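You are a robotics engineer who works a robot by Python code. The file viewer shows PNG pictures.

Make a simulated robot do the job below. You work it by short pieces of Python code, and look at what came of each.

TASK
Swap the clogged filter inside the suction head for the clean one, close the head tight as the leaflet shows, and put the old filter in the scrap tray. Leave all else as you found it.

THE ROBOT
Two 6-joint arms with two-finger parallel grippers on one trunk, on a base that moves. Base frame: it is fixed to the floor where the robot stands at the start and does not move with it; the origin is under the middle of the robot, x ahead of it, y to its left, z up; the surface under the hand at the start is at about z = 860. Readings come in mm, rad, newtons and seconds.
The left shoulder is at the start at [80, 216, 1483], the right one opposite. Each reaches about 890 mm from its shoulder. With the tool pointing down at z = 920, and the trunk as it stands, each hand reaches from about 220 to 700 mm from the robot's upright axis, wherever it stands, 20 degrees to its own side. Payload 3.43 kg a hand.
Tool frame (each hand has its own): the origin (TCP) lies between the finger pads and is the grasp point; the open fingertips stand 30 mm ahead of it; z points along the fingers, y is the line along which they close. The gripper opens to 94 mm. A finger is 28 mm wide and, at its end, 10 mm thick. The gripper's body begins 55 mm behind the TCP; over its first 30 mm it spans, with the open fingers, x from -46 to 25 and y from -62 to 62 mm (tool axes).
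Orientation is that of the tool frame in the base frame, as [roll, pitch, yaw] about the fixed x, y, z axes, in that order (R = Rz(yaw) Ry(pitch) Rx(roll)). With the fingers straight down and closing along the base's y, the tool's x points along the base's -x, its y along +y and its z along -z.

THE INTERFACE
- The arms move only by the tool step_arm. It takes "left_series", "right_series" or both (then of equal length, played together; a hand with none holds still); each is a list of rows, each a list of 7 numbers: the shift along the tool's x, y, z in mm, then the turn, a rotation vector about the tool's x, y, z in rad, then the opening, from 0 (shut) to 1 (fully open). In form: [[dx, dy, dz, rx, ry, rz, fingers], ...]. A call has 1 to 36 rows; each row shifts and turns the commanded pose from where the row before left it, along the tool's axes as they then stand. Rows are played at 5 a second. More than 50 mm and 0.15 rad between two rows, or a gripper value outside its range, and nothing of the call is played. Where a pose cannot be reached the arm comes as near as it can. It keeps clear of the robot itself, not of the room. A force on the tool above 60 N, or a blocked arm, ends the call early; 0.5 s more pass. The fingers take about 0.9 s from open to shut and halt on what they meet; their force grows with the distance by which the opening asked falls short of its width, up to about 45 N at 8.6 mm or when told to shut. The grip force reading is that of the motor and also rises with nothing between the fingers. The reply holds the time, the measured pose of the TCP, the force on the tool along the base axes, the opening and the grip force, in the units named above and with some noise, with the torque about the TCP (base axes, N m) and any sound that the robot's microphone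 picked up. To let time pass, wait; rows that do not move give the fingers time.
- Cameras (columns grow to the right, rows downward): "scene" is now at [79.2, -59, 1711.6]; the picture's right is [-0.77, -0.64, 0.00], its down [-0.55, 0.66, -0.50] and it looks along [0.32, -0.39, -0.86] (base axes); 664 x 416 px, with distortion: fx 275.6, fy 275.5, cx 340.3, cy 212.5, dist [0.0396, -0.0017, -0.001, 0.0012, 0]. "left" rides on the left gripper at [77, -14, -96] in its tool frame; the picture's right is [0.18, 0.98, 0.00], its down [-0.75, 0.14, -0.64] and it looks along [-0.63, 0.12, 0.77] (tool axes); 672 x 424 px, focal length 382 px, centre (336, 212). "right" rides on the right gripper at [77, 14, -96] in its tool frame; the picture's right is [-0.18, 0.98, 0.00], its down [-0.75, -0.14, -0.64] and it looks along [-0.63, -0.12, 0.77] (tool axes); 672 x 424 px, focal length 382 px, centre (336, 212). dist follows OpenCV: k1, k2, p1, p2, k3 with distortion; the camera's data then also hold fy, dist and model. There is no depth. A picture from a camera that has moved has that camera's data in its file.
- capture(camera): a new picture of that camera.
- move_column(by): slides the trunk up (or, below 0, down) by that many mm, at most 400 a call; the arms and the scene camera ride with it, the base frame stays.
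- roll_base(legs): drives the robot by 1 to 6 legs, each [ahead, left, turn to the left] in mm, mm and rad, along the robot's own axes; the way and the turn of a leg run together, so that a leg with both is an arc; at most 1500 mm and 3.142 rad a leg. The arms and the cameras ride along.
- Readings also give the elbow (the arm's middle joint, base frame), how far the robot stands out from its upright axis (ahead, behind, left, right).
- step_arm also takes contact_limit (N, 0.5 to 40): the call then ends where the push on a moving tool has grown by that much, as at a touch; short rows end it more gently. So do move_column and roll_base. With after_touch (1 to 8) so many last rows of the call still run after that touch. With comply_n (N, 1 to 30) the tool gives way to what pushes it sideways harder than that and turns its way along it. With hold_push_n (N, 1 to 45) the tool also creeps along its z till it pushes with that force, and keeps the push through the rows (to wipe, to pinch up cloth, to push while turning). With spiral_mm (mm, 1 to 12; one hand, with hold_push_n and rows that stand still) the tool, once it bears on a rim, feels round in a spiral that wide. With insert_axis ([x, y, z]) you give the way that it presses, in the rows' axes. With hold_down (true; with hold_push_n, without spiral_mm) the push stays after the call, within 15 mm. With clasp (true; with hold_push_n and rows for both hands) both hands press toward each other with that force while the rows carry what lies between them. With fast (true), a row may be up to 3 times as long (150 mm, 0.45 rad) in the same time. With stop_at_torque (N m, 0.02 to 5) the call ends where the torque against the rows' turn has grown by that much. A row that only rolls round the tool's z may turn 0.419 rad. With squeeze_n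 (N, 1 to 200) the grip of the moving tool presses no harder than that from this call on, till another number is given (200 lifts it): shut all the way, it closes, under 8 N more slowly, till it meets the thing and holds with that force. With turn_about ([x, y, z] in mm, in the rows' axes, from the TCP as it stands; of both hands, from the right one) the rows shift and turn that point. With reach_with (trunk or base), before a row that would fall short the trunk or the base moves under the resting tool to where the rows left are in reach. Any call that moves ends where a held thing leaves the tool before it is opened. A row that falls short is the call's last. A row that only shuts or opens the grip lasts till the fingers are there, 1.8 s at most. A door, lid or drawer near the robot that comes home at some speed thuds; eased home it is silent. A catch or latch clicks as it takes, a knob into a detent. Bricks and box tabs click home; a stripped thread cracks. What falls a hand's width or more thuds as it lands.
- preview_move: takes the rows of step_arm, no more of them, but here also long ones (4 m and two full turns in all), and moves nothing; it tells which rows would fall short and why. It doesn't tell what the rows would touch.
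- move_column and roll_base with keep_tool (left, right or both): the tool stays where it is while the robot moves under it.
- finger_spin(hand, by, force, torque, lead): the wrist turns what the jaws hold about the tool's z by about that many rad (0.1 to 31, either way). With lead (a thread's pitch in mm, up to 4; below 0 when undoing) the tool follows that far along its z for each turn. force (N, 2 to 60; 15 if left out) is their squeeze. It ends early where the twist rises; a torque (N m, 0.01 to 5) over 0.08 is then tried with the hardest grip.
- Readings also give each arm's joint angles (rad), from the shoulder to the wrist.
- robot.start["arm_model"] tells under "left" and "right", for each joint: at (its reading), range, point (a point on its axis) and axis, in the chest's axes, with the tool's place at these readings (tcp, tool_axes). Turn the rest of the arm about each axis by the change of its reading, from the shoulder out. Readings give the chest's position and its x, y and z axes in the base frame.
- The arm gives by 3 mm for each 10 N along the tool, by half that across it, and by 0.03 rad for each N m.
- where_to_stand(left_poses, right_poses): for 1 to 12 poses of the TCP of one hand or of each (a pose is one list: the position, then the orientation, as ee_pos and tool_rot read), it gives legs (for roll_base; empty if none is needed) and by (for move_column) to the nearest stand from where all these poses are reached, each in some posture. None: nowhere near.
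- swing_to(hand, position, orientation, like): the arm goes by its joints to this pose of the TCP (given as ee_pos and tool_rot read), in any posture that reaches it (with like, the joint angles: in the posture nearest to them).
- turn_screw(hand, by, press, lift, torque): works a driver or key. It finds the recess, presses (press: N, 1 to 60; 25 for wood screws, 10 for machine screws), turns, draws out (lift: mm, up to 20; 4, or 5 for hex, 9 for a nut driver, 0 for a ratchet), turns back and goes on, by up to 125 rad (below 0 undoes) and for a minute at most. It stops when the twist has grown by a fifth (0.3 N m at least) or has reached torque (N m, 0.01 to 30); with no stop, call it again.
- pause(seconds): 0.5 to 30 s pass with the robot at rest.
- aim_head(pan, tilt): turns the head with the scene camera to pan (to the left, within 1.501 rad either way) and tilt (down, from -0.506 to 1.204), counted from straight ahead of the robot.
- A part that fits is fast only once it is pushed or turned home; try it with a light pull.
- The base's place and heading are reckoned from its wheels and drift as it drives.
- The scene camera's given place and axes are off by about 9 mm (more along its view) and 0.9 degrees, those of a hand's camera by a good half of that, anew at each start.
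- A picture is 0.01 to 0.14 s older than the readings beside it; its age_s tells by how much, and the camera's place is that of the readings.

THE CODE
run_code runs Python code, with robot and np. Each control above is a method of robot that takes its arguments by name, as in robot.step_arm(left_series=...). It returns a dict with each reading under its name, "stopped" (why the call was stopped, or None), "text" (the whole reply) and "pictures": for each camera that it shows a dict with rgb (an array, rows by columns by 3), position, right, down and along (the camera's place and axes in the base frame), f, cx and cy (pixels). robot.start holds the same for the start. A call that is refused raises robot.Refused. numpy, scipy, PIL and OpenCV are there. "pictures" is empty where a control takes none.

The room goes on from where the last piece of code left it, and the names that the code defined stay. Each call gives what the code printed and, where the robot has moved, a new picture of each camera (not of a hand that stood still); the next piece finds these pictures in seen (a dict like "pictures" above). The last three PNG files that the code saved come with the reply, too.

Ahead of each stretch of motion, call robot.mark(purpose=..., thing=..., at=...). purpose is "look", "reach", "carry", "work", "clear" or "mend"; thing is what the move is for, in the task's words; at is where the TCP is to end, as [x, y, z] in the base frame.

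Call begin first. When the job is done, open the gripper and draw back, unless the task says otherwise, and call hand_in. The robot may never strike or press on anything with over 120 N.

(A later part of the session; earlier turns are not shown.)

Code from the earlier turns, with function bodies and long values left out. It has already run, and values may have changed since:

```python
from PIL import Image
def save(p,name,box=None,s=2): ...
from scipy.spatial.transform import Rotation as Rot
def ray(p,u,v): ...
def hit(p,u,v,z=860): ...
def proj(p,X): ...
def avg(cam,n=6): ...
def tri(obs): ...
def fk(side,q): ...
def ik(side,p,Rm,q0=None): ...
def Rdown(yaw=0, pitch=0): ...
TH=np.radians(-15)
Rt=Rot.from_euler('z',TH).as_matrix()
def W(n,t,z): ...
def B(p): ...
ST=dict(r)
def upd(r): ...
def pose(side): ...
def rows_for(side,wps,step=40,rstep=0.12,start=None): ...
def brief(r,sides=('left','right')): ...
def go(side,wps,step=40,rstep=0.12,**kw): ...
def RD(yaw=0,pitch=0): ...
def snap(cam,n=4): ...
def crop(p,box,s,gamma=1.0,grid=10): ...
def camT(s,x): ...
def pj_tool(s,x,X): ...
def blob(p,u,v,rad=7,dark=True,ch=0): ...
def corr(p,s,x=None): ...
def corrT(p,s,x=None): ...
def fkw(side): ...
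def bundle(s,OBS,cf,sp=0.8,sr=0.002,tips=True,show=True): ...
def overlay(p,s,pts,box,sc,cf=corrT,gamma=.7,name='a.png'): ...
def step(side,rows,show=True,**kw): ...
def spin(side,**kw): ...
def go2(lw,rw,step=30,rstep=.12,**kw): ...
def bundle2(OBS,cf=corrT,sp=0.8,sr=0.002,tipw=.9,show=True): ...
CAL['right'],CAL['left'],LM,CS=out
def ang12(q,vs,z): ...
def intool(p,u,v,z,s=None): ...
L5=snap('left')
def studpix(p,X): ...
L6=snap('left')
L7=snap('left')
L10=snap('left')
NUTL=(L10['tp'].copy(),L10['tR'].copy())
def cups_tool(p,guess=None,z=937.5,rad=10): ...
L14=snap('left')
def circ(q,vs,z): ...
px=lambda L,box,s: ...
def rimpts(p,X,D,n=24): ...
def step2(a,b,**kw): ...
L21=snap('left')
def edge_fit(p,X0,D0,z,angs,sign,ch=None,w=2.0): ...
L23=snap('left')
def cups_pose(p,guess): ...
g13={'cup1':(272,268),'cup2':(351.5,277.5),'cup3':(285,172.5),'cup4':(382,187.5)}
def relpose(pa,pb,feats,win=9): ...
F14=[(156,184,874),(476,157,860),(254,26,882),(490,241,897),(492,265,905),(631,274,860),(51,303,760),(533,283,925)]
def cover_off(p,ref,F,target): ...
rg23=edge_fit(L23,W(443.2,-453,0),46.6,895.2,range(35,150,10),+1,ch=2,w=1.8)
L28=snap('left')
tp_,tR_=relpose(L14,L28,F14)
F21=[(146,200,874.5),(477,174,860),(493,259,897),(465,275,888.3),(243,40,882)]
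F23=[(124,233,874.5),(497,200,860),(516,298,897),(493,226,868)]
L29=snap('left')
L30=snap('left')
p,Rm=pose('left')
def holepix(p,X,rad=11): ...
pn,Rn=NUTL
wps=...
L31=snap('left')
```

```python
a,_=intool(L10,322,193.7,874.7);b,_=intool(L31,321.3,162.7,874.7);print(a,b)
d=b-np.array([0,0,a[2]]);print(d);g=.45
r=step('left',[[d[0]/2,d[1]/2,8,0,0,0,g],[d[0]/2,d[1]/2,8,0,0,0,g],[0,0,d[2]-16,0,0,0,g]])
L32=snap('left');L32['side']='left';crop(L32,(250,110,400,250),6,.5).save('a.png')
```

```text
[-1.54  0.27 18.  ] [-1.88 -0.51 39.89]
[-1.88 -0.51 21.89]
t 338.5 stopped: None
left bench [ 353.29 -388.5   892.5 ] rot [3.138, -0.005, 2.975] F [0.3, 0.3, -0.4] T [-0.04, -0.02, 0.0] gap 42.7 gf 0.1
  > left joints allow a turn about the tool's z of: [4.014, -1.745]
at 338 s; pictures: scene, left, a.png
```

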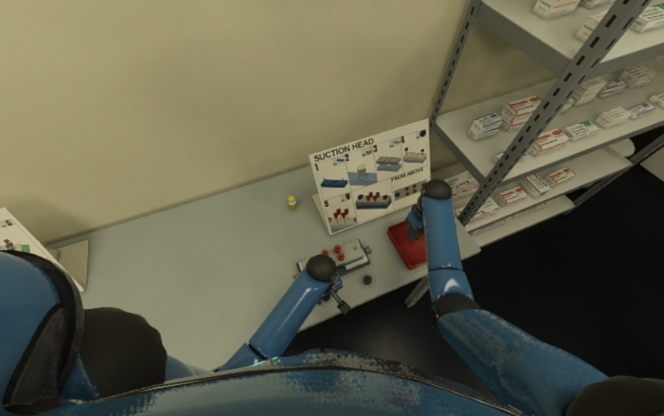

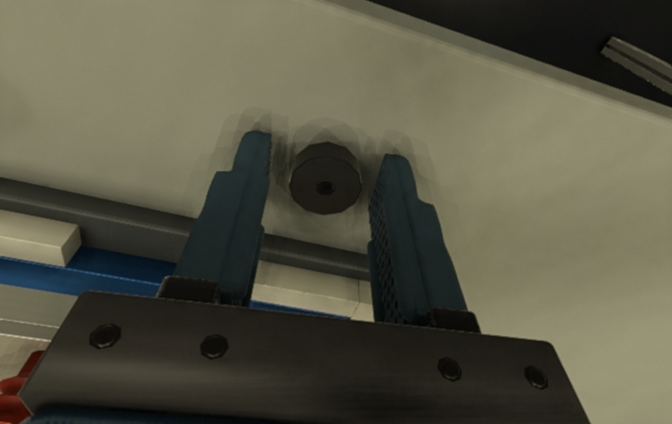

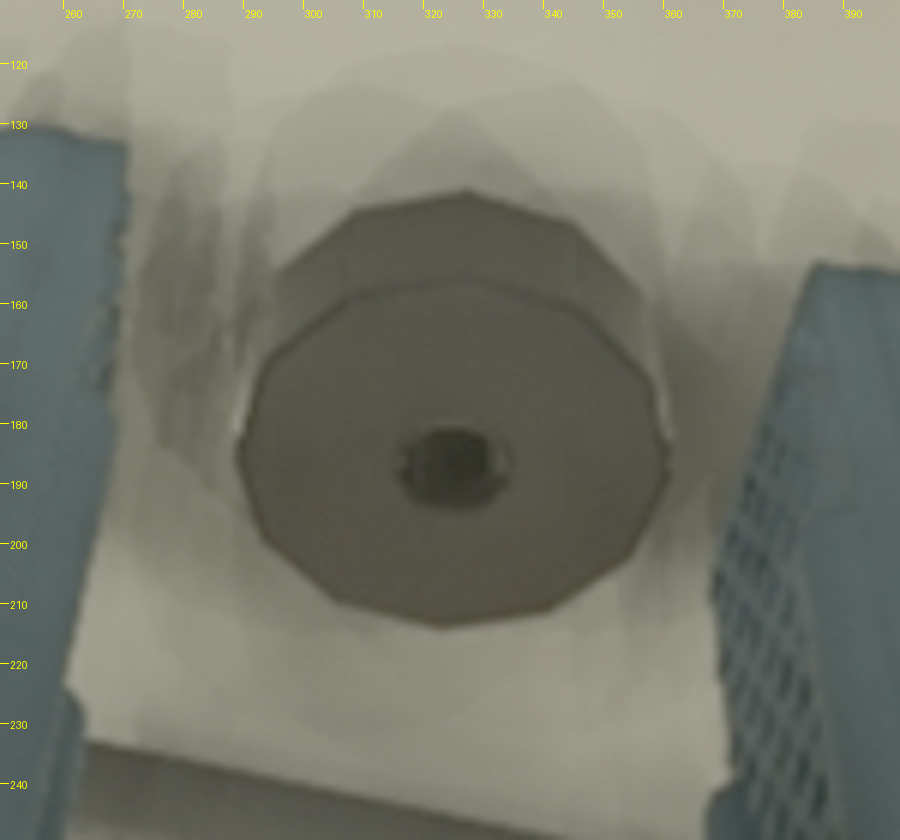

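```python
r=step('left',[[2.2,.7,0,0,0,0,.38],[0,0,0,0,0,0,.34],[0,0,0,0,0,0,0]],squeeze_n=25)
L33=snap('left');L33['side']='left';crop(L33,(250,110,400,250),6,.5).save('a.png')
```

```text
t 340.0 stopped: None
left bench [ 350.75 -387.52  892.1 ] rot [-3.138, -0.001, 2.976] F [-0.1, -0.3, 0.6] T [0.03, 0.03, 0.03] gap 25.2 gf 21.9
  > left joints allow a turn about the tool's z of: [4.014, -1.745]
at 340 s; pictures: scene, left, a.png
```

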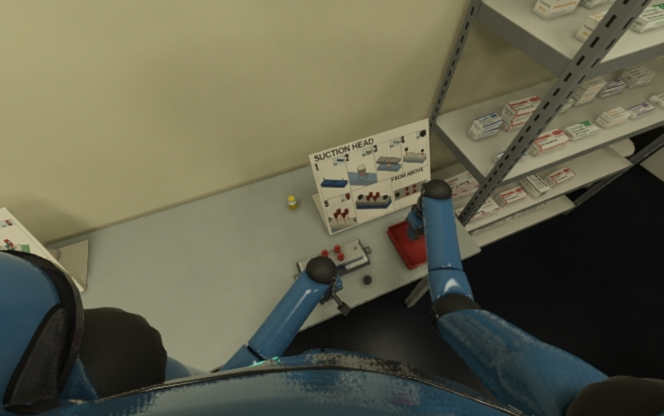

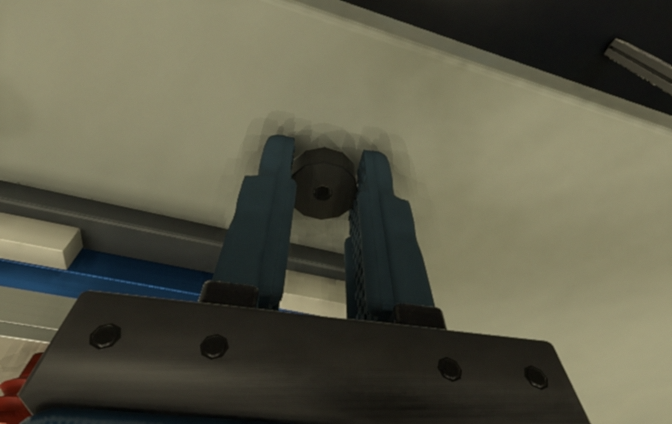

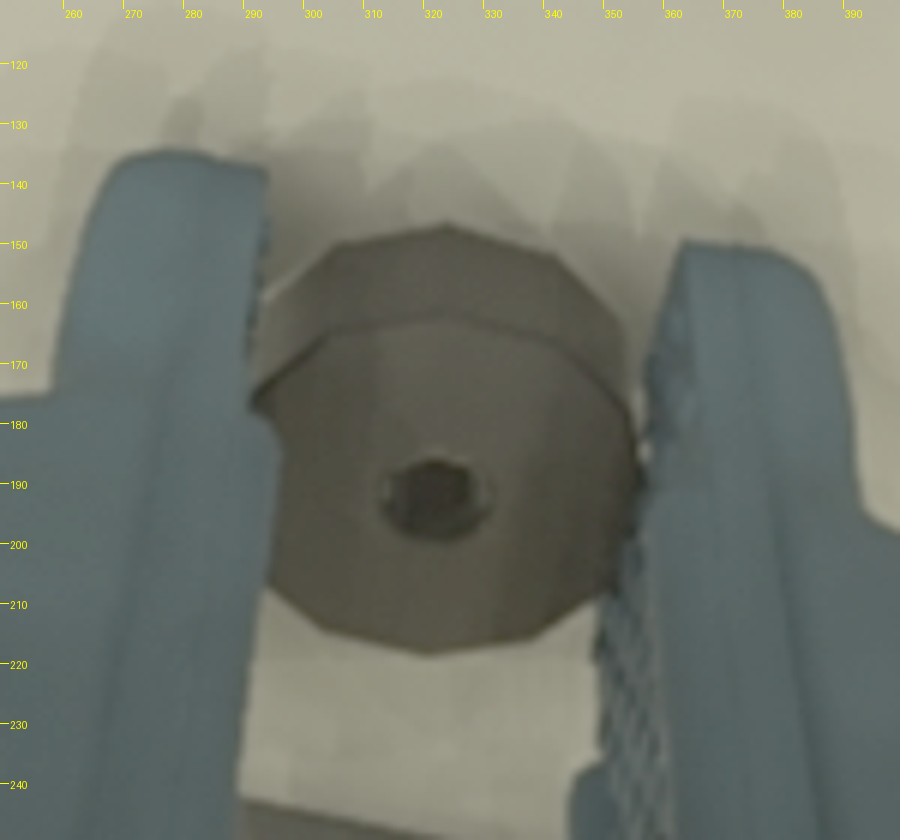

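```python
SL=W(444.3,-374.3,0)
robot.mark(purpose="carry",thing="left thumb nut",at=[SL[0],SL[1],954])
p,Rm=pose('left')
wps=[(p+[0,0,20],Rm,0,10),(W(360,-387,960),RD(8),0,25),(W(400,-381,990),RD(12),0,25),(SL+[0,0,992],RD(14.5),0,18),(SL+[0,0,986],RD(14.5),0,6)]
r=go('left',wps)
L34=snap('left');L34['side']='left'
overlay(L34,'left',[L34['tp']+L34['tR']@[0,0,L34['tp'][2]-z] for z in(915,931.3)],(240,70,420,230),6)
```

```text
t 342.6 stopped: None
left bench [ 444.94 -376.26  986.9 ] rot [3.14, -0.001, 3.128] F [-0.5, -0.7, 0.0] T [0.0, 0.04, 0.0] gap 25.2 gf 22.0
  > left joints allow a turn about the tool's z of: [4.014, -1.92]
at 343 s; pictures: scene, left, a.png
```

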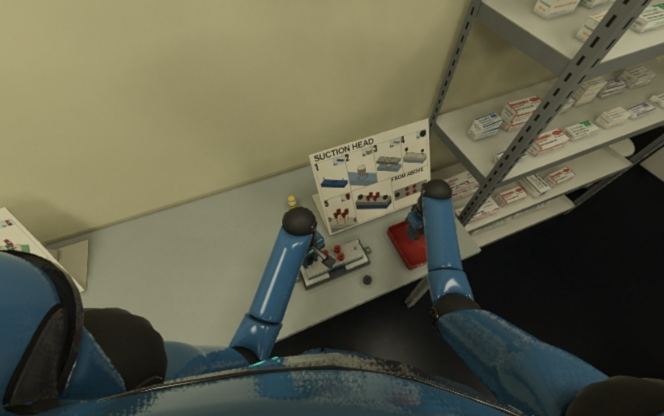

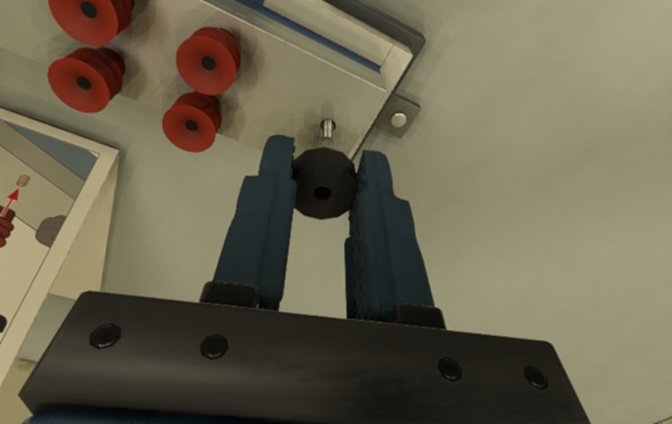

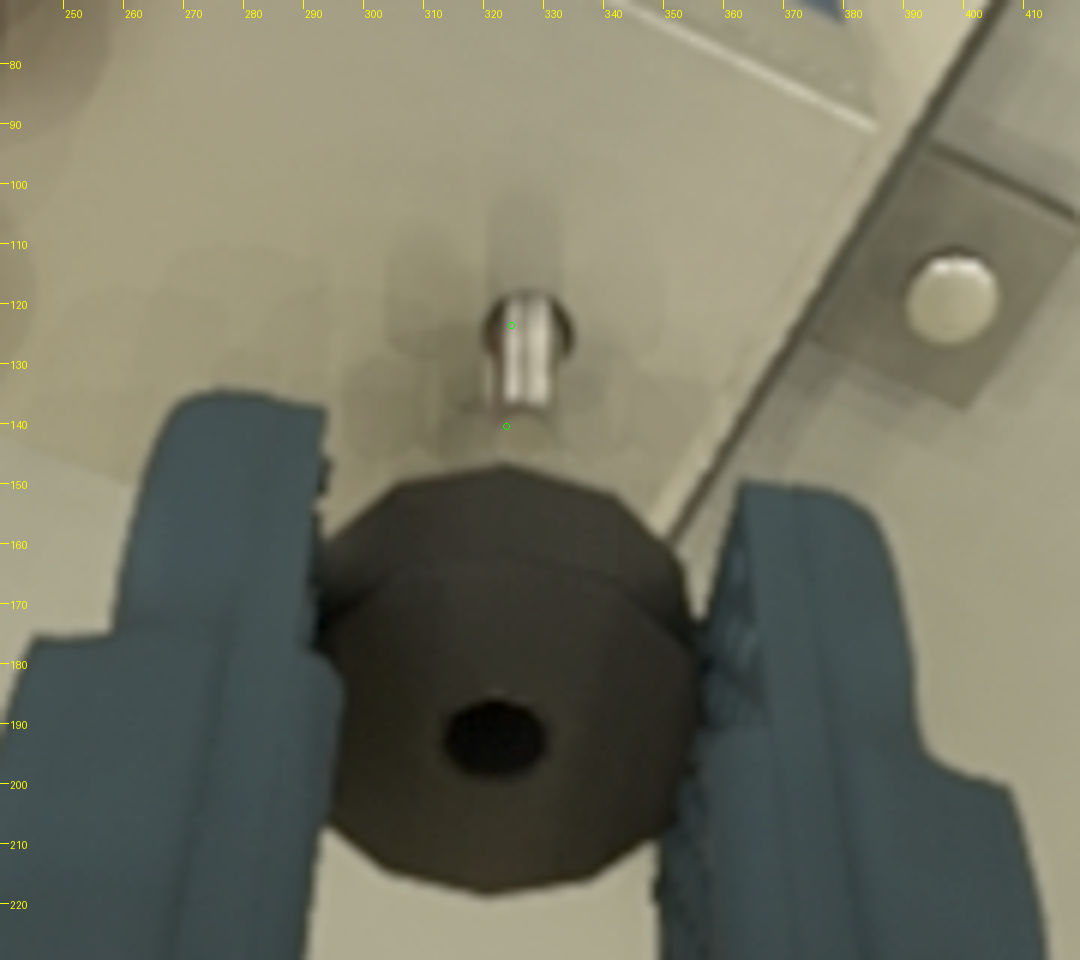

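```python
print(intool(L34,326.5,141.8,932),intool(L34,327.5,124.9,915.2))
r=step('left',[[-.4,1.0,6,0,0,0,0],[0,0,6,0,0,0,0],[0,0,5,0,0,0,0]],contact_limit=3)
L35=snap('left');L35['side']='left'
overlay(L35,'left',[L35['tp']+L35['tR']@[0,0,L35['tp'][2]-z] for z in(915.2,)],(240,70,420,230),6)
def feats_from(p,names):
    q=corrT(p,p['side']);out=[]
    for k in names:
        u,v=proj(q,LM[k])
        if 15<u<657 and 15<v<400: out.append((*(blob(p,u,v,rad=9) if k.startswith('cup') else (u,v)),LM[k][2]))
    return out
FL=feats_from(L34,['cup2','cup3','cup4','corner3'])+[(398,119,866.5)]
tp_,tR_=relpose(L34,L35,FL)
X=hit(corrT(L34,'left'),326.5,141.8,932);print('stud in tool',tR_.T@(X-tp_))
```

```text
(array([-0.05,  1.17, 54.9 ]), array([ 444.63, -375.04,  932.  ])) (array([-0.29,  1.45, 71.7 ]), array([ 444.77, -374.69,  915.2 ]))
t 343.7 stopped: None
left bench [ 444.83 -373.91  971.  ] rot [3.14, -0.001, 3.128] F [0.7, -0.3, -0.6] T [0.03, -0.02, 0.03] gap 25.2 gf 22.0
  > left joints allow a turn about the tool's z of: [4.014, -1.92]
match [0.99, 0.98, 0.98, 0.96, 0.95] res [ 0.12  0.14 -0.28 -0.11 -0.01 -0.21  0.87  0.52 -0.27 -0.12]
stud in tool [ 0.18 -0.98 36.49]
at 344 s; pictures: scene, left, a.png
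```

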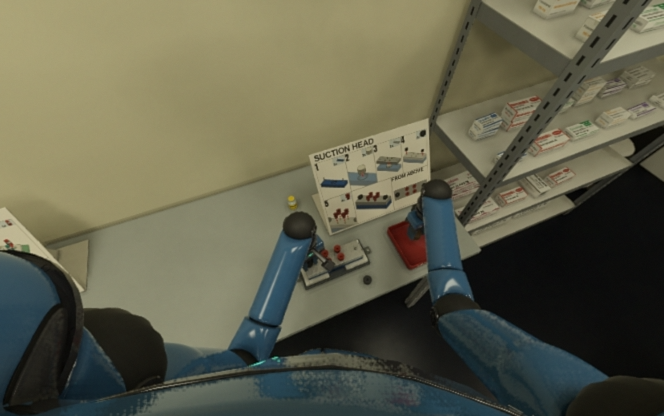

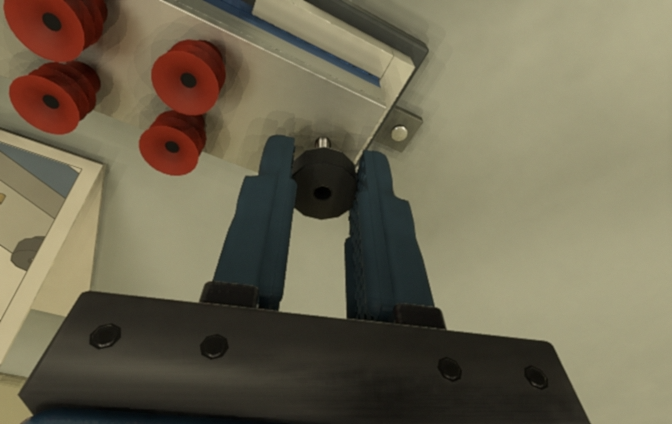

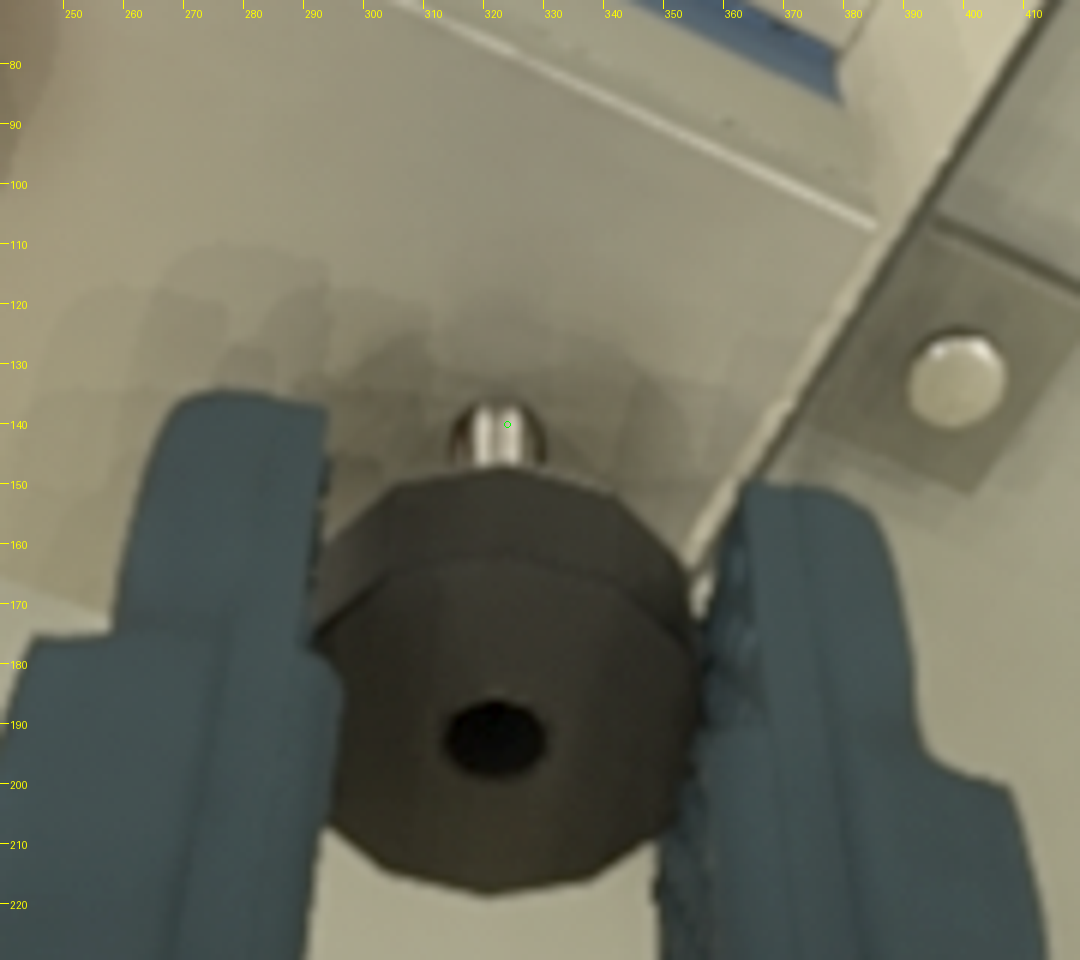

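```python
r=step('left',[[0,-.6,1.5,0,0,0,0]]+[[0,0,1.5,0,0,0,0]]*3+[[0,0,2,0,0,0,0]]*8,contact_limit=3)
L36=snap('left');L36['side']='left'
crop(L36,(240,90,420,240),6,.6).save('a.png')
tp_,tR_=relpose(L34,L36,FL[1:]);print('stud in tool',tR_.T@(X-tp_))
```

```text
t 346.2 stopped: stopped in row 10 (left hand): the force on the tool changed by as much as was asked; the commanded pose now lies on the row's line, as far along as the tool got
left bench [ 444.9  -373.79  955.2 ] rot [3.14, -0.002, 3.128] F [-0.2, 0.3, -2.2] T [-0.02, 0.04, 0.0] gap 25.2 gf 21.7
  > left joints allow a turn about the tool's z of: [4.014, -1.92]
  > stopped in row 10 (left hand): the force on the tool changed by as much as was asked; the commanded pose now lies on the row's line, as far along as the tool got
match [0.97, 0.99, 0.86, 0.97] res [-1.2   0.05  0.28 -0.27  1.61  0.88 -0.41 -0.19]
stud in tool [-0.64 -0.61 23.34]
at 346 s; pictures: scene, left, a.png
```

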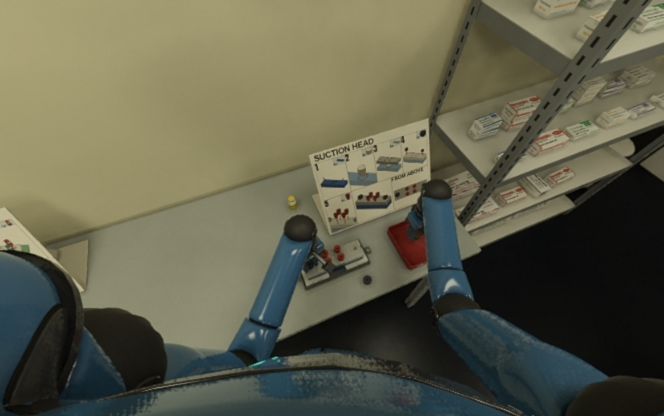

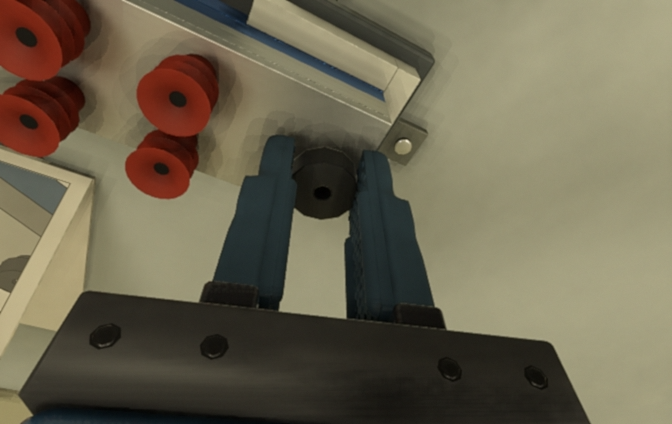

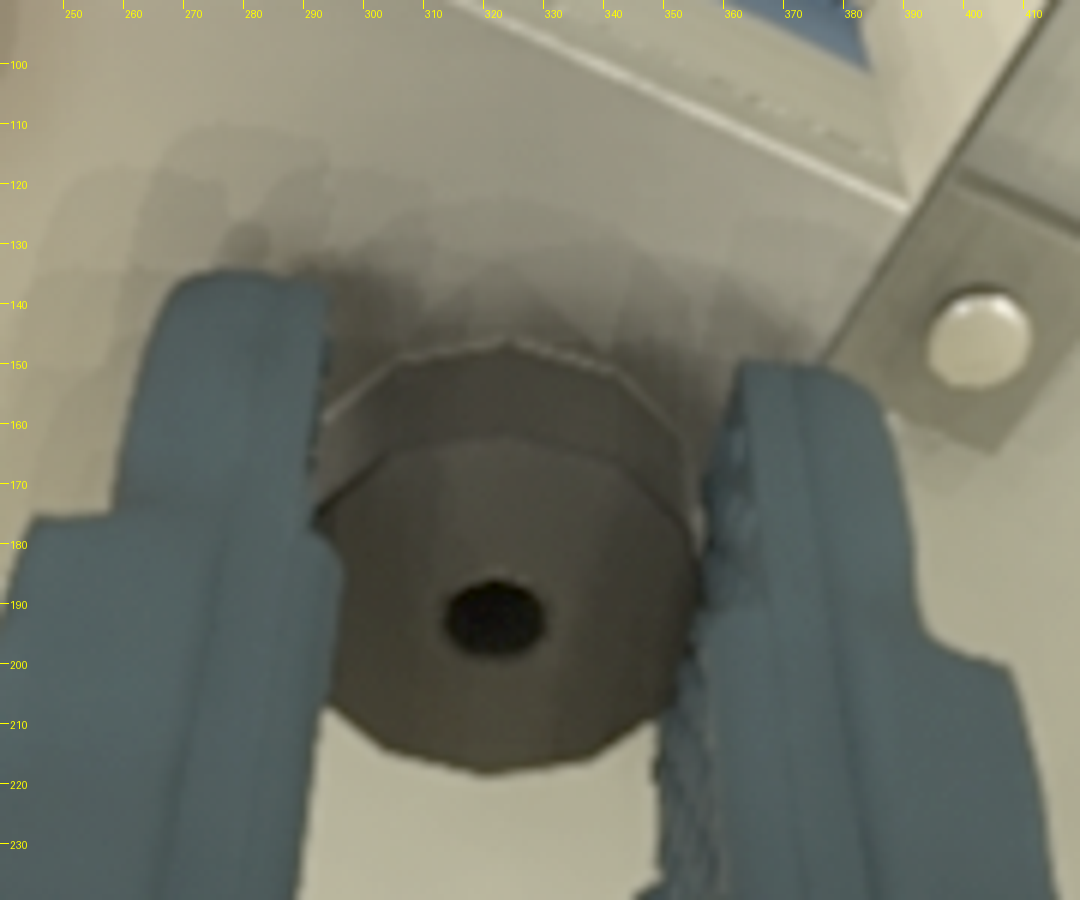

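```python
robot.mark(purpose="work",thing="left thumb nut",at=[SL[0],SL[1],950])
r=spin('left',by=31,force=15,lead=1.0)
L37=snap('left');L37['side']='left'
crop(L37,(240,90,420,240),6,.6).save('a.png')
```

```text
t 406.9 stopped: None
left bench [ 444.3  -373.85  950.9 ] rot [-3.131, -0.002, -0.539] F [-0.1, 0.8, -0.4] T [0.0, -0.02, 0.02] gap 39.5 gf 0.1
  > fingers rolled: 19.373
  > strokes: 7
at 407 s; pictures: scene, left, a.png
```

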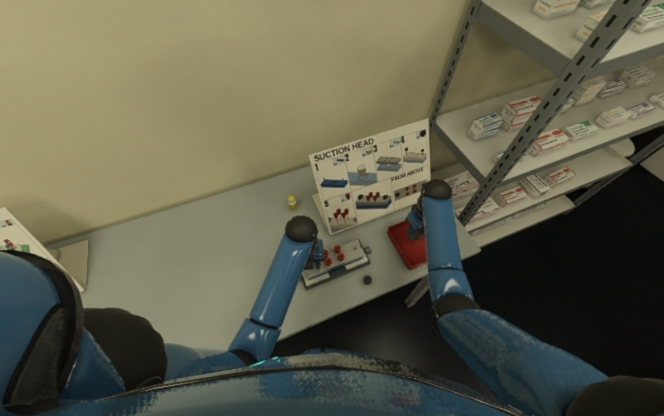

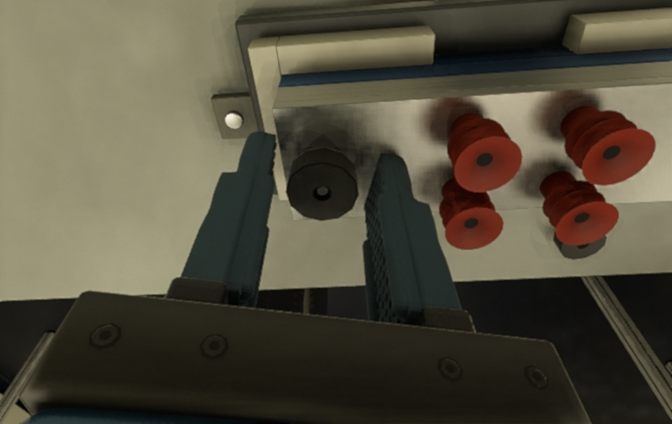

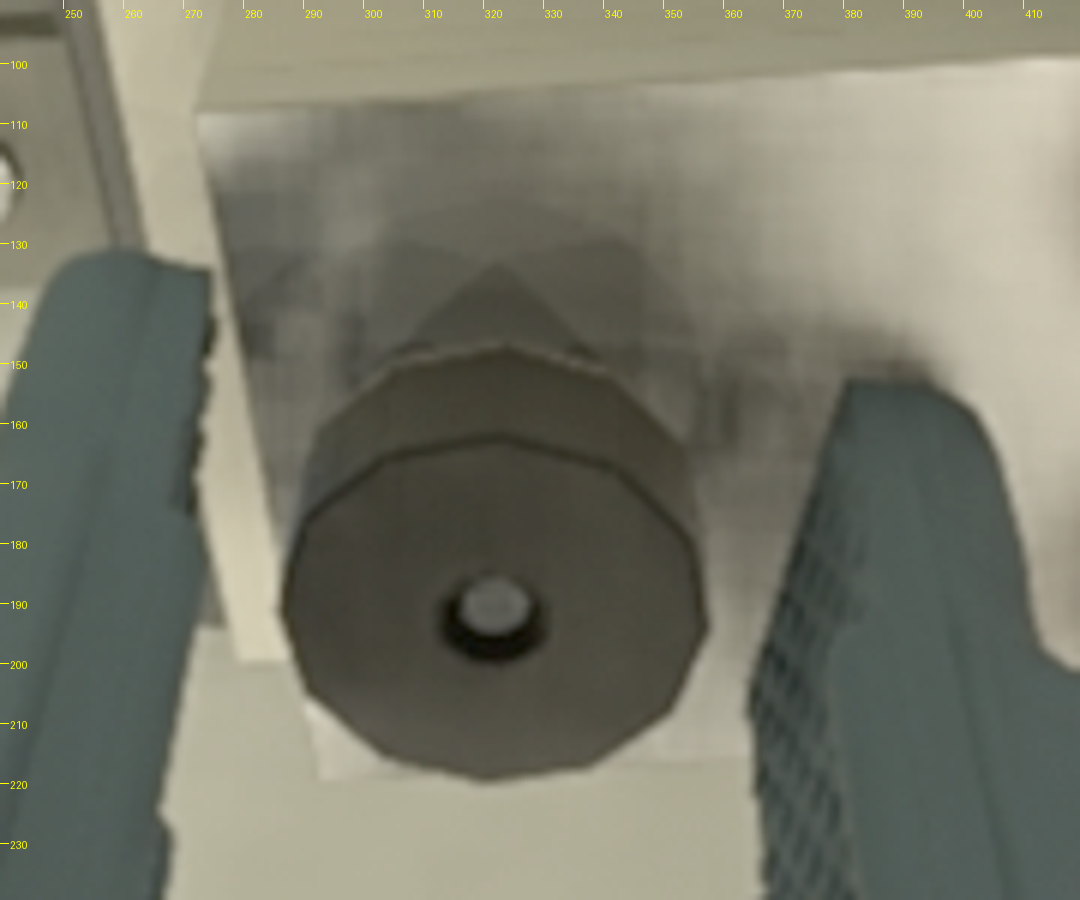

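```python
r=spin('left',by=14,force=15,lead=1.0)
L38=snap('left');L38['side']='left';print(ST['left_joint angles'])
Image.fromarray(np.hstack([np.array(crop(p,(270,130,380,240),5,.6)) for p in(L6,L38)])).save('a.png')
```

```text
t 458.1 stopped: it turns too hard, or the strokes slip, at about 0.33 N m
left bench [ 443.9  -373.54  948.3 ] rot [3.138, -0.017, 1.237] F [0.6, -0.4, -0.1] T [-0.01, 0.01, 0.03] gap 39.9 gf 0.1
  > fingers rolled: 7.627
  > strokes: 6
  > stopped: it turns too hard, or the strokes slip, at about 0.33 N m
[-0.234, -0.07, 0.0, 1.871, -0.016, -1.806, -0.887]
at 458 s; pictures: scene, left, a.png
```

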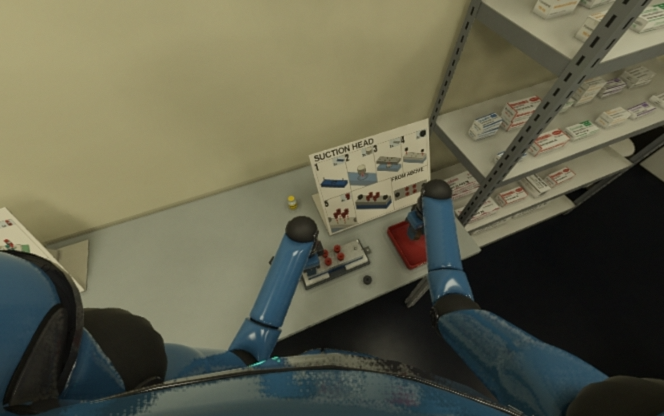

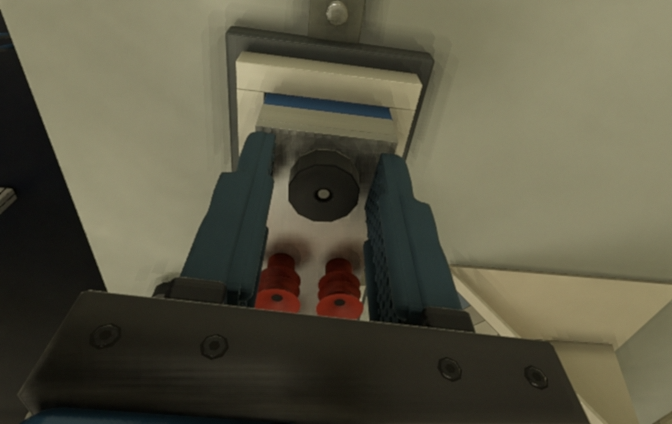

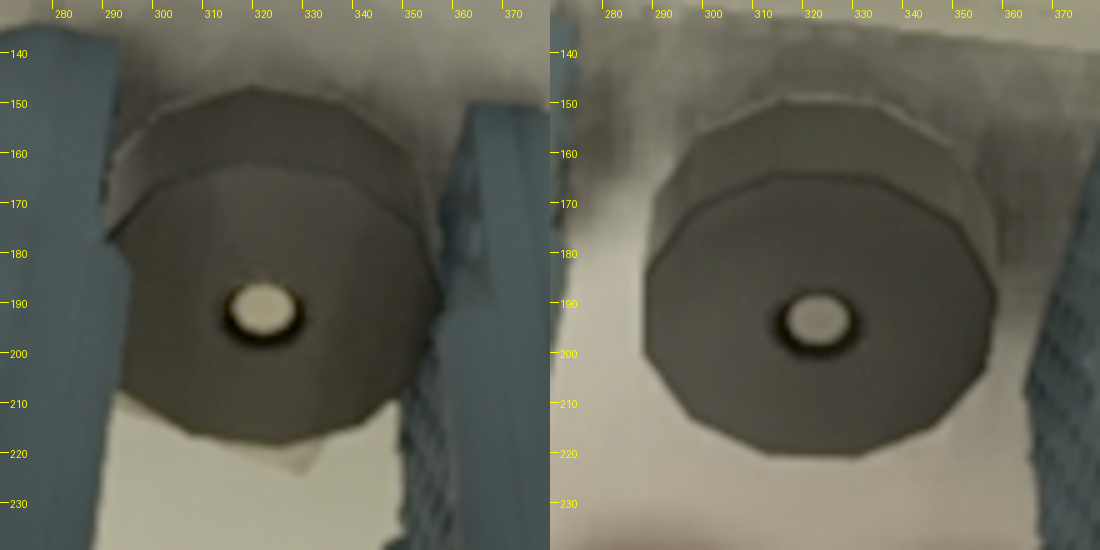

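```python
def stud_depth(p,u,v):
    from scipy.ndimage import map_coordinates
    a=p['rgb'].astype(float).mean(2);us,vs=blob(p,u,v,rad=8,dark=False)
    t=np.linspace(-40,40,801);prof=np.mean([map_coordinates(a,[vs+t,np.full_like(t,us+k)],order=1) for k in(-1,0,1)],0)
    g=np.gradient(prof);f=lambda lo,hi,s:(lambda m:t[m][np.argmax(s*np.convolve(g,np.hanning(15),'same')[m])])((t>lo)&(t<hi))
    return np.round([us,vs,f(-8,-3,1),f(3,7,-1),f(6,11,1),f(22,34,1)],2)
for n,p,uv in(('found',L5,(321.5,187.7)),('found',L6,(322,191)),('1.64 undone',L7,(322,192)),('19 in',L37,(322,190)),('now',L38,(323,193.5))): print(n,stud_depth(p,*uv))
```

```text
found [321.57 187.73  -4.2    4.7    7.9   27.8 ]
found [322.22 191.04  -4.5    4.5    8.4   27.7 ]
1.64 undone [321.89 192.02  -4.6    5.3    8.6   28.5 ]
19 in [322.25 188.67  -3.1    5.9   10.9   31.7 ]
now [323.1  193.38  -4.     4.9    8.1   28.  ]
at 458 s; pictures: none, as the robot has not moved
```

```python
bx=(270,130)
vs=px([(x-550,y) for x,y in[(778,174),(878,178),(960,222),(997,292),(987,368),(935,427),(858,458),(768,454),(690,418),(645,352),(645,277),(693,210)]],bx,5)
c,D,a=ang12(corrT(L38,'left'),vs,932.3);hn=np.degrees(ST['left_tool_rot'][2]-np.pi-TH);print(c,D,a,hn)
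dh=((a+15-hn)+15)%30-15;print(dh,intool(L38,323.1,193.4,932))
g=39.9/94
r=step('left',[[0,0,-1.5,0,0,-np.radians(dh)/2,g],[0,0,0,0,0,-np.radians(dh)/2,.36],[0,0,0,0,0,0,0]],squeeze_n=200)
L39=snap('left');L39['side']='left'
for a_ in(.015,.015,.015,.015):
    r=step('left',[[0,0,0,0,0,a_,0]],show=False)
    print(ST['left_tool_rot'],ST['left_wrist_torque'],ST['left_ft_force'],ST['left_finger_gap'],r['stopped'],[l for l in r['text'].split('\n') if 'sound' in l or 'hear' in l])
    if ST['left_wrist_torque'][2]>.24: break
L40=snap('left');L40['side']='left'
Image.fromarray(np.hstack([np.array(crop(p,(270,130,380,240),5,.6)) for p in(L39,L40)])).save('a.png')
```

```text
[ 444.58 -373.51] 27.067312510501104 -11.881003211043856 -94.12512074231716
7.244117531273304 (array([-0.04,  0.47, 16.3 ]), array([ 444.45, -373.33,  932.  ]))
t 459.6 stopped: None
left bench [ 444.05 -373.7   951.7 ] rot [3.127, -0.014, 1.369] F [-0.1, 0.5, 0.7] T [0.03, -0.1, -0.01] gap 25.7 gf 44.9
  > left joints allow a turn about the tool's z of: [2.094, -3.665]
[3.136, -0.01, 1.352] [0.05, 0.18, 0.0] [1.0, 0.6, 2.5] 25.6 None []
[3.139, -0.011, 1.339] [0.07, 0.01, 0.02] [0.1, -0.1, 1.0] 25.5 None []
[3.139, -0.009, 1.318] [0.03, 0.0, -0.06] [0.9, 0.0, 1.7] 25.2 None []
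[3.138, -0.009, 1.305] [-0.04, 0.0, -0.07] [1.6, 0.0, 3.0] 25.1 None []
at 461 s; pictures: scene, left, a.png
```

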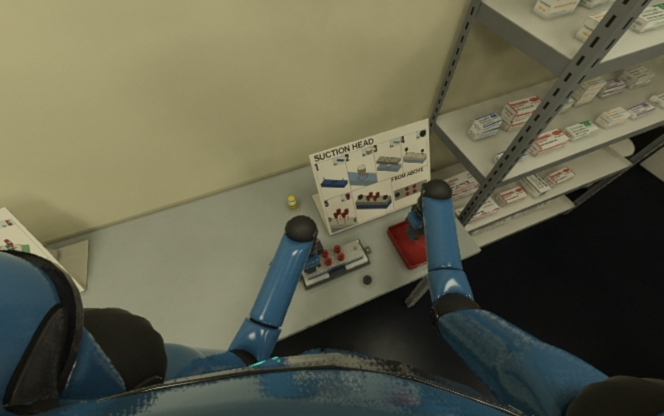

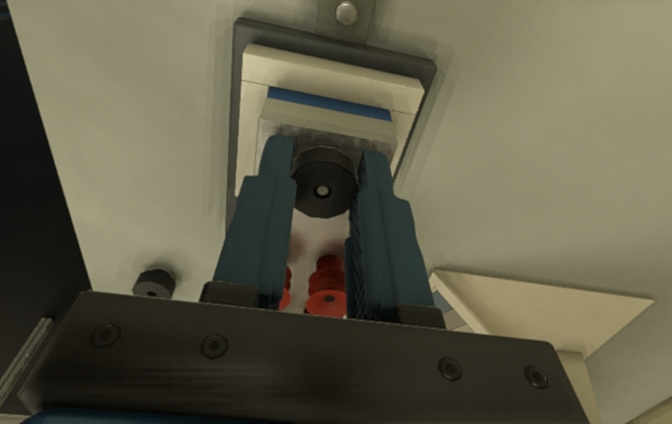

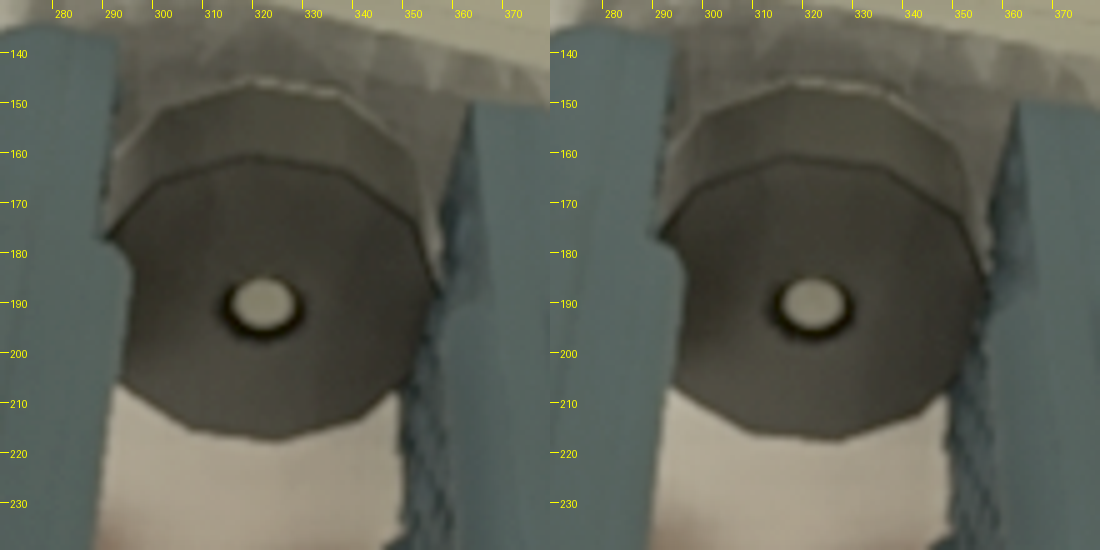

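```python
for a_ in(.03,.03,.03,.03,.03,.03):
    r=step('left',[[0,0,0,0,0,a_,0]],show=False)
    print(ST['left_tool_rot'],ST['left_wrist_torque'],ST['left_ft_force'],ST['left_finger_gap'],r['stopped'],[l for l in r['text'].split('\n') if 'sound' in l or 'hear' in l])
    if ST['left_wrist_torque'][2]>.24: break
L41=snap('left');L41['side']='left'
Image.fromarray(np.hstack([np.array(crop(p,(270,130,380,240),5,.6)) for p in(L40,L41)])).save('a.png')
```

```text
[3.139, -0.011, 1.286] [0.05, 0.05, 0.09] [4.6, 1.8, 4.4] 25.2 None []
[3.14, -0.01, 1.254] [0.02, 0.03, 0.21] [2.0, 1.2, 3.9] 25.0 None []
[3.14, -0.008, 1.228] [-0.04, 0.01, 0.23] [0.1, 0.4, 3.1] 24.9 None []
[3.138, -0.008, 1.197] [-0.04, 0.04, 0.33] [-0.3, 0.5, 3.3] 24.9 None []
at 463 s; pictures: scene, left, a.png
```

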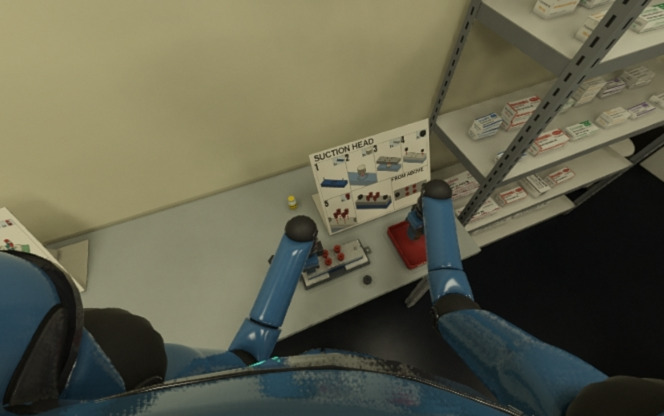

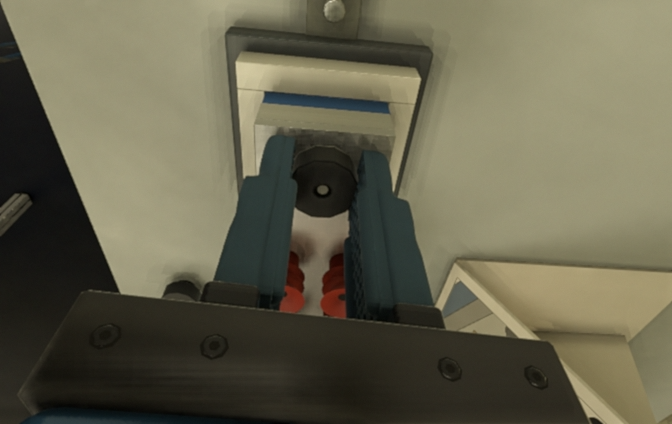

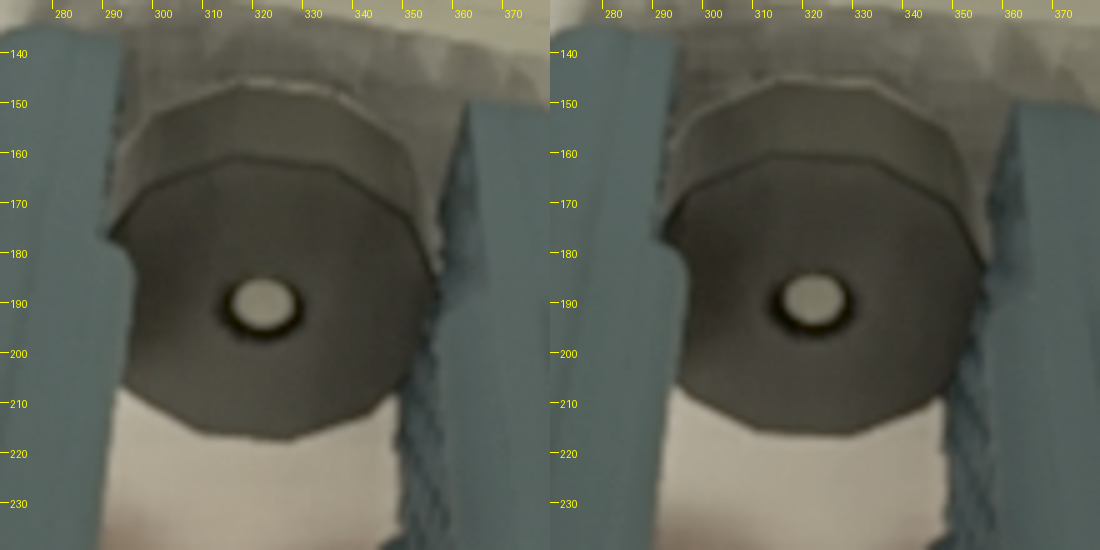

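```python
NR=hit(corrT(L21,'left'),*blob(L21,146,200.5,rad=7),876);print(B(NR),B(hit(corrT(L23,'left'),*blob(L23,124,233,rad=8),876)))
robot.mark(purpose="clear",thing="left thumb nut",at=list(W(444,-374,984)))
r=step('left',[[0,0,0,0,0,0,.45]],show=False)
L42=snap('left');L42['side']='left'
p,Rm=pose('left');pn=W(346,-529.5,892.3)
robot.mark(purpose="reach",thing="right thumb nut",at=list(pn))
wps=[(p+[0,0,16],Rm,.45,8),(p+[0,0,32],Rm,.45,16),(W(390,-440,984),RD(-65),.45),(W(352,-515,962),RD(-36),.45),(pn+[0,0,40],RD(-30),.45),(pn+[0,0,20],RD(-30),.45,10)]
print(robot.preview_move(left_series=rows_for('left',wps+[(pn,RD(-30))],25,.145))['text'])
r=go('left',wps,step=25,rstep=.145)
L43=snap('left');L43['side']='left';crop(L43,(250,90,400,230),6,.5).save('a.png')
```

```text
[ 346.43 -529.85  876.  ] [ 345.89 -528.1   876.  ]
every row is in reach
t 467.6 stopped: None
left bench [ 346.44 -529.06  911.4 ] rot [3.135, -0.001, 2.357] F [0.5, -0.9, -0.5] T [0.0, 0.01, 0.01] gap 42.0 gf 0.1
  > left joints allow a turn about the tool's z of: [3.665, -2.269]
at 468 s; pictures: scene, left, a.png
```

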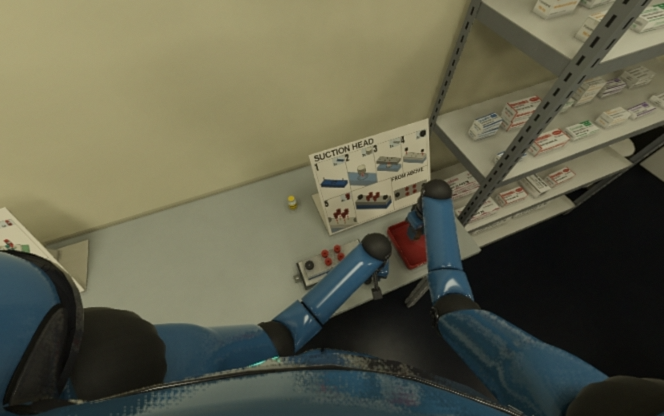

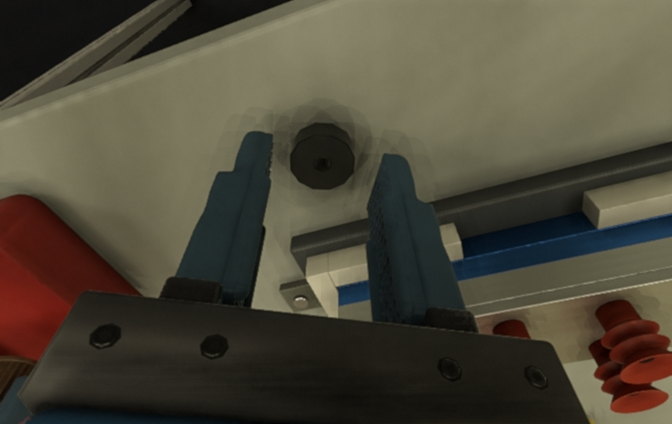

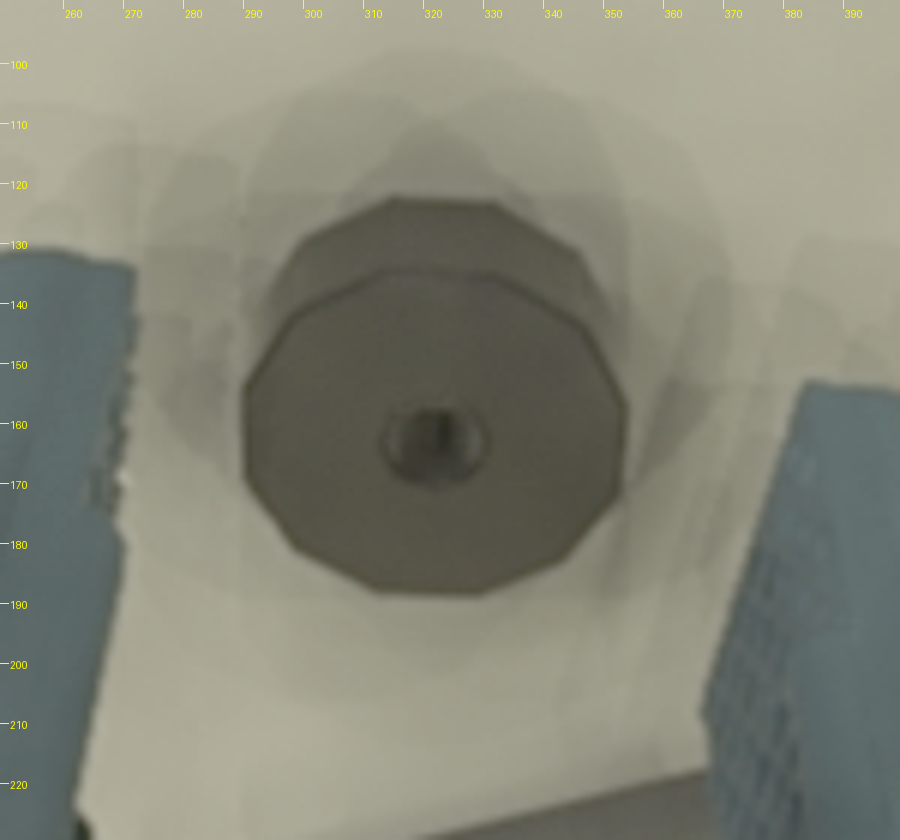

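```python
b,_=intool(L43,322,163.3,876);print(b,intool(L33,322,192.5,876)[0])
g=.45
r=step('left',[[b[0],b[1]-.2,7,0,0,-.09,g],[0,0,7,0,0,-.09,g],[0,0,b[2]-14-16.2,0,0,-.07,g]])
L44=snap('left');L44['side']='left';crop(L44,(250,110,400,250),6,.5).save('a.png')
```

```text
[ 0.77 -0.55 35.4 ] [ 0.46 -0.02 16.1 ]
t 468.6 stopped: None
left bench [ 346.02 -529.07  893.1 ] rot [-3.141, 0.005, 2.608] F [0.0, 0.5, -0.7] T [0.0, -0.01, -0.01] gap 42.0 gf 0.1
  > left joints allow a turn about the tool's z of: [3.84, -1.92]
at 469 s; pictures: scene, left, a.png
```

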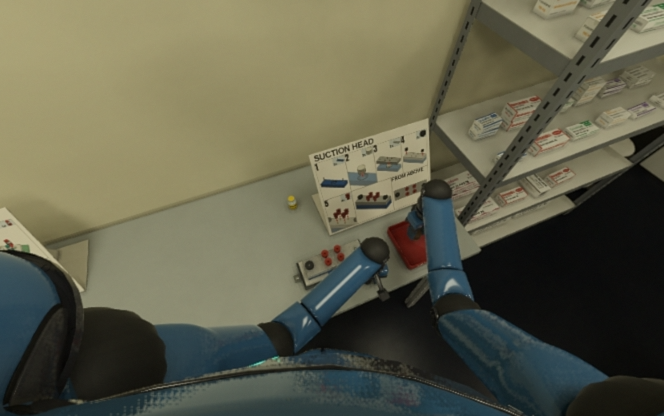

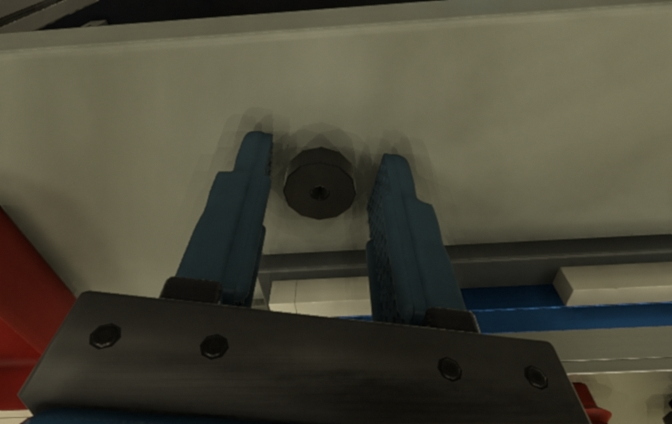

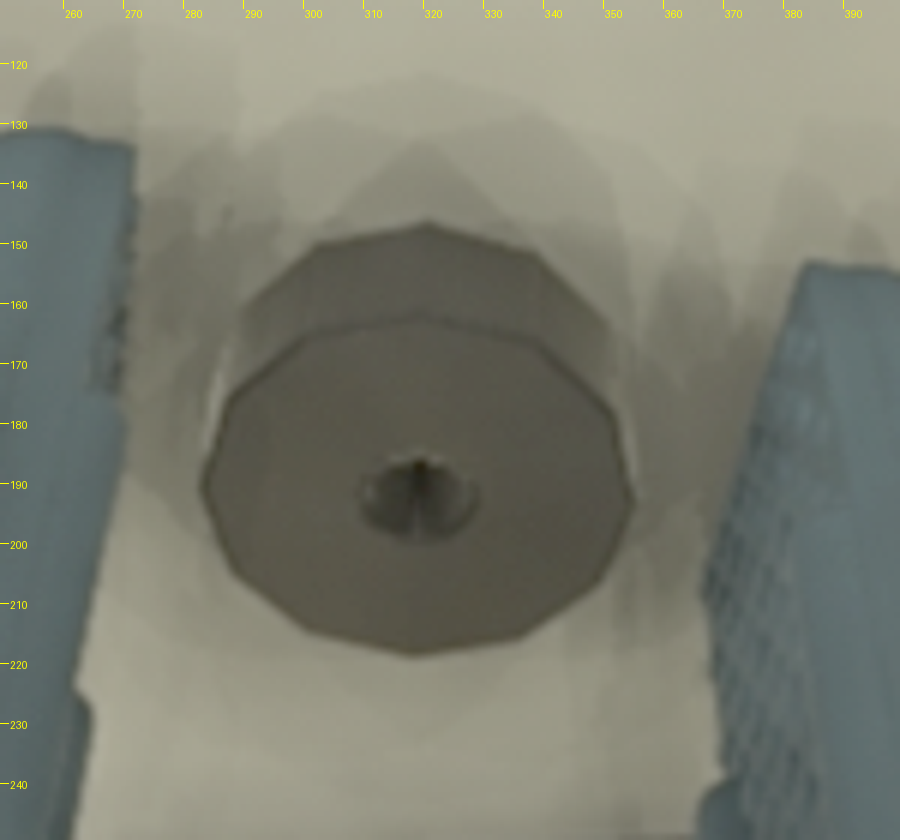

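```python
r=step('left',[[0,-.3,.4,0,0,0,.36],[0,0,0,0,0,0,0]],squeeze_n=25)
L45=snap('left');L45['side']='left'
SR=W(443.0,-530.0,0)
robot.mark(purpose="carry",thing="right thumb nut",at=[SR[0],SR[1],955])
p,Rm=pose('left')
wps=[(p+[0,0,20],Rm,0,10),(W(355,-530,960),RD(-15),0,25),(W(398,-530,990),RD(-15),0,25),(SR+[0,0,992],RD(-15),0,18),(SR+[0,0,986],RD(-15),0,6)]
r=go('left',wps)
L46=snap('left');L46['side']='left'
overlay(L46,'left',[L46['tp']+L46['tR']@[0,0,L46['tp'][2]-z] for z in(915.2,932)],(240,70,420,230),6)
```

```text
t 470.1 stopped: None
left bench [ 346.67 -529.93  892.3 ] rot [3.14, 0.003, 2.608] F [0.8, -0.8, 0.0] T [0.01, 0.0, 0.0] gap 26.8 gf 26.2
  > left joints allow a turn about the tool's z of: [3.84, -1.92]
t 472.7 stopped: None
left bench [ 440.88 -532.64  984.9 ] rot [3.137, 0.006, 2.615] F [0.1, -0.7, -0.7] T [0.0, 0.03, -0.06] gap 26.8 gf 26.1
  > left joints allow a turn about the tool's z of: [3.665, -2.269]
at 473 s; pictures: scene, left, a.png
```

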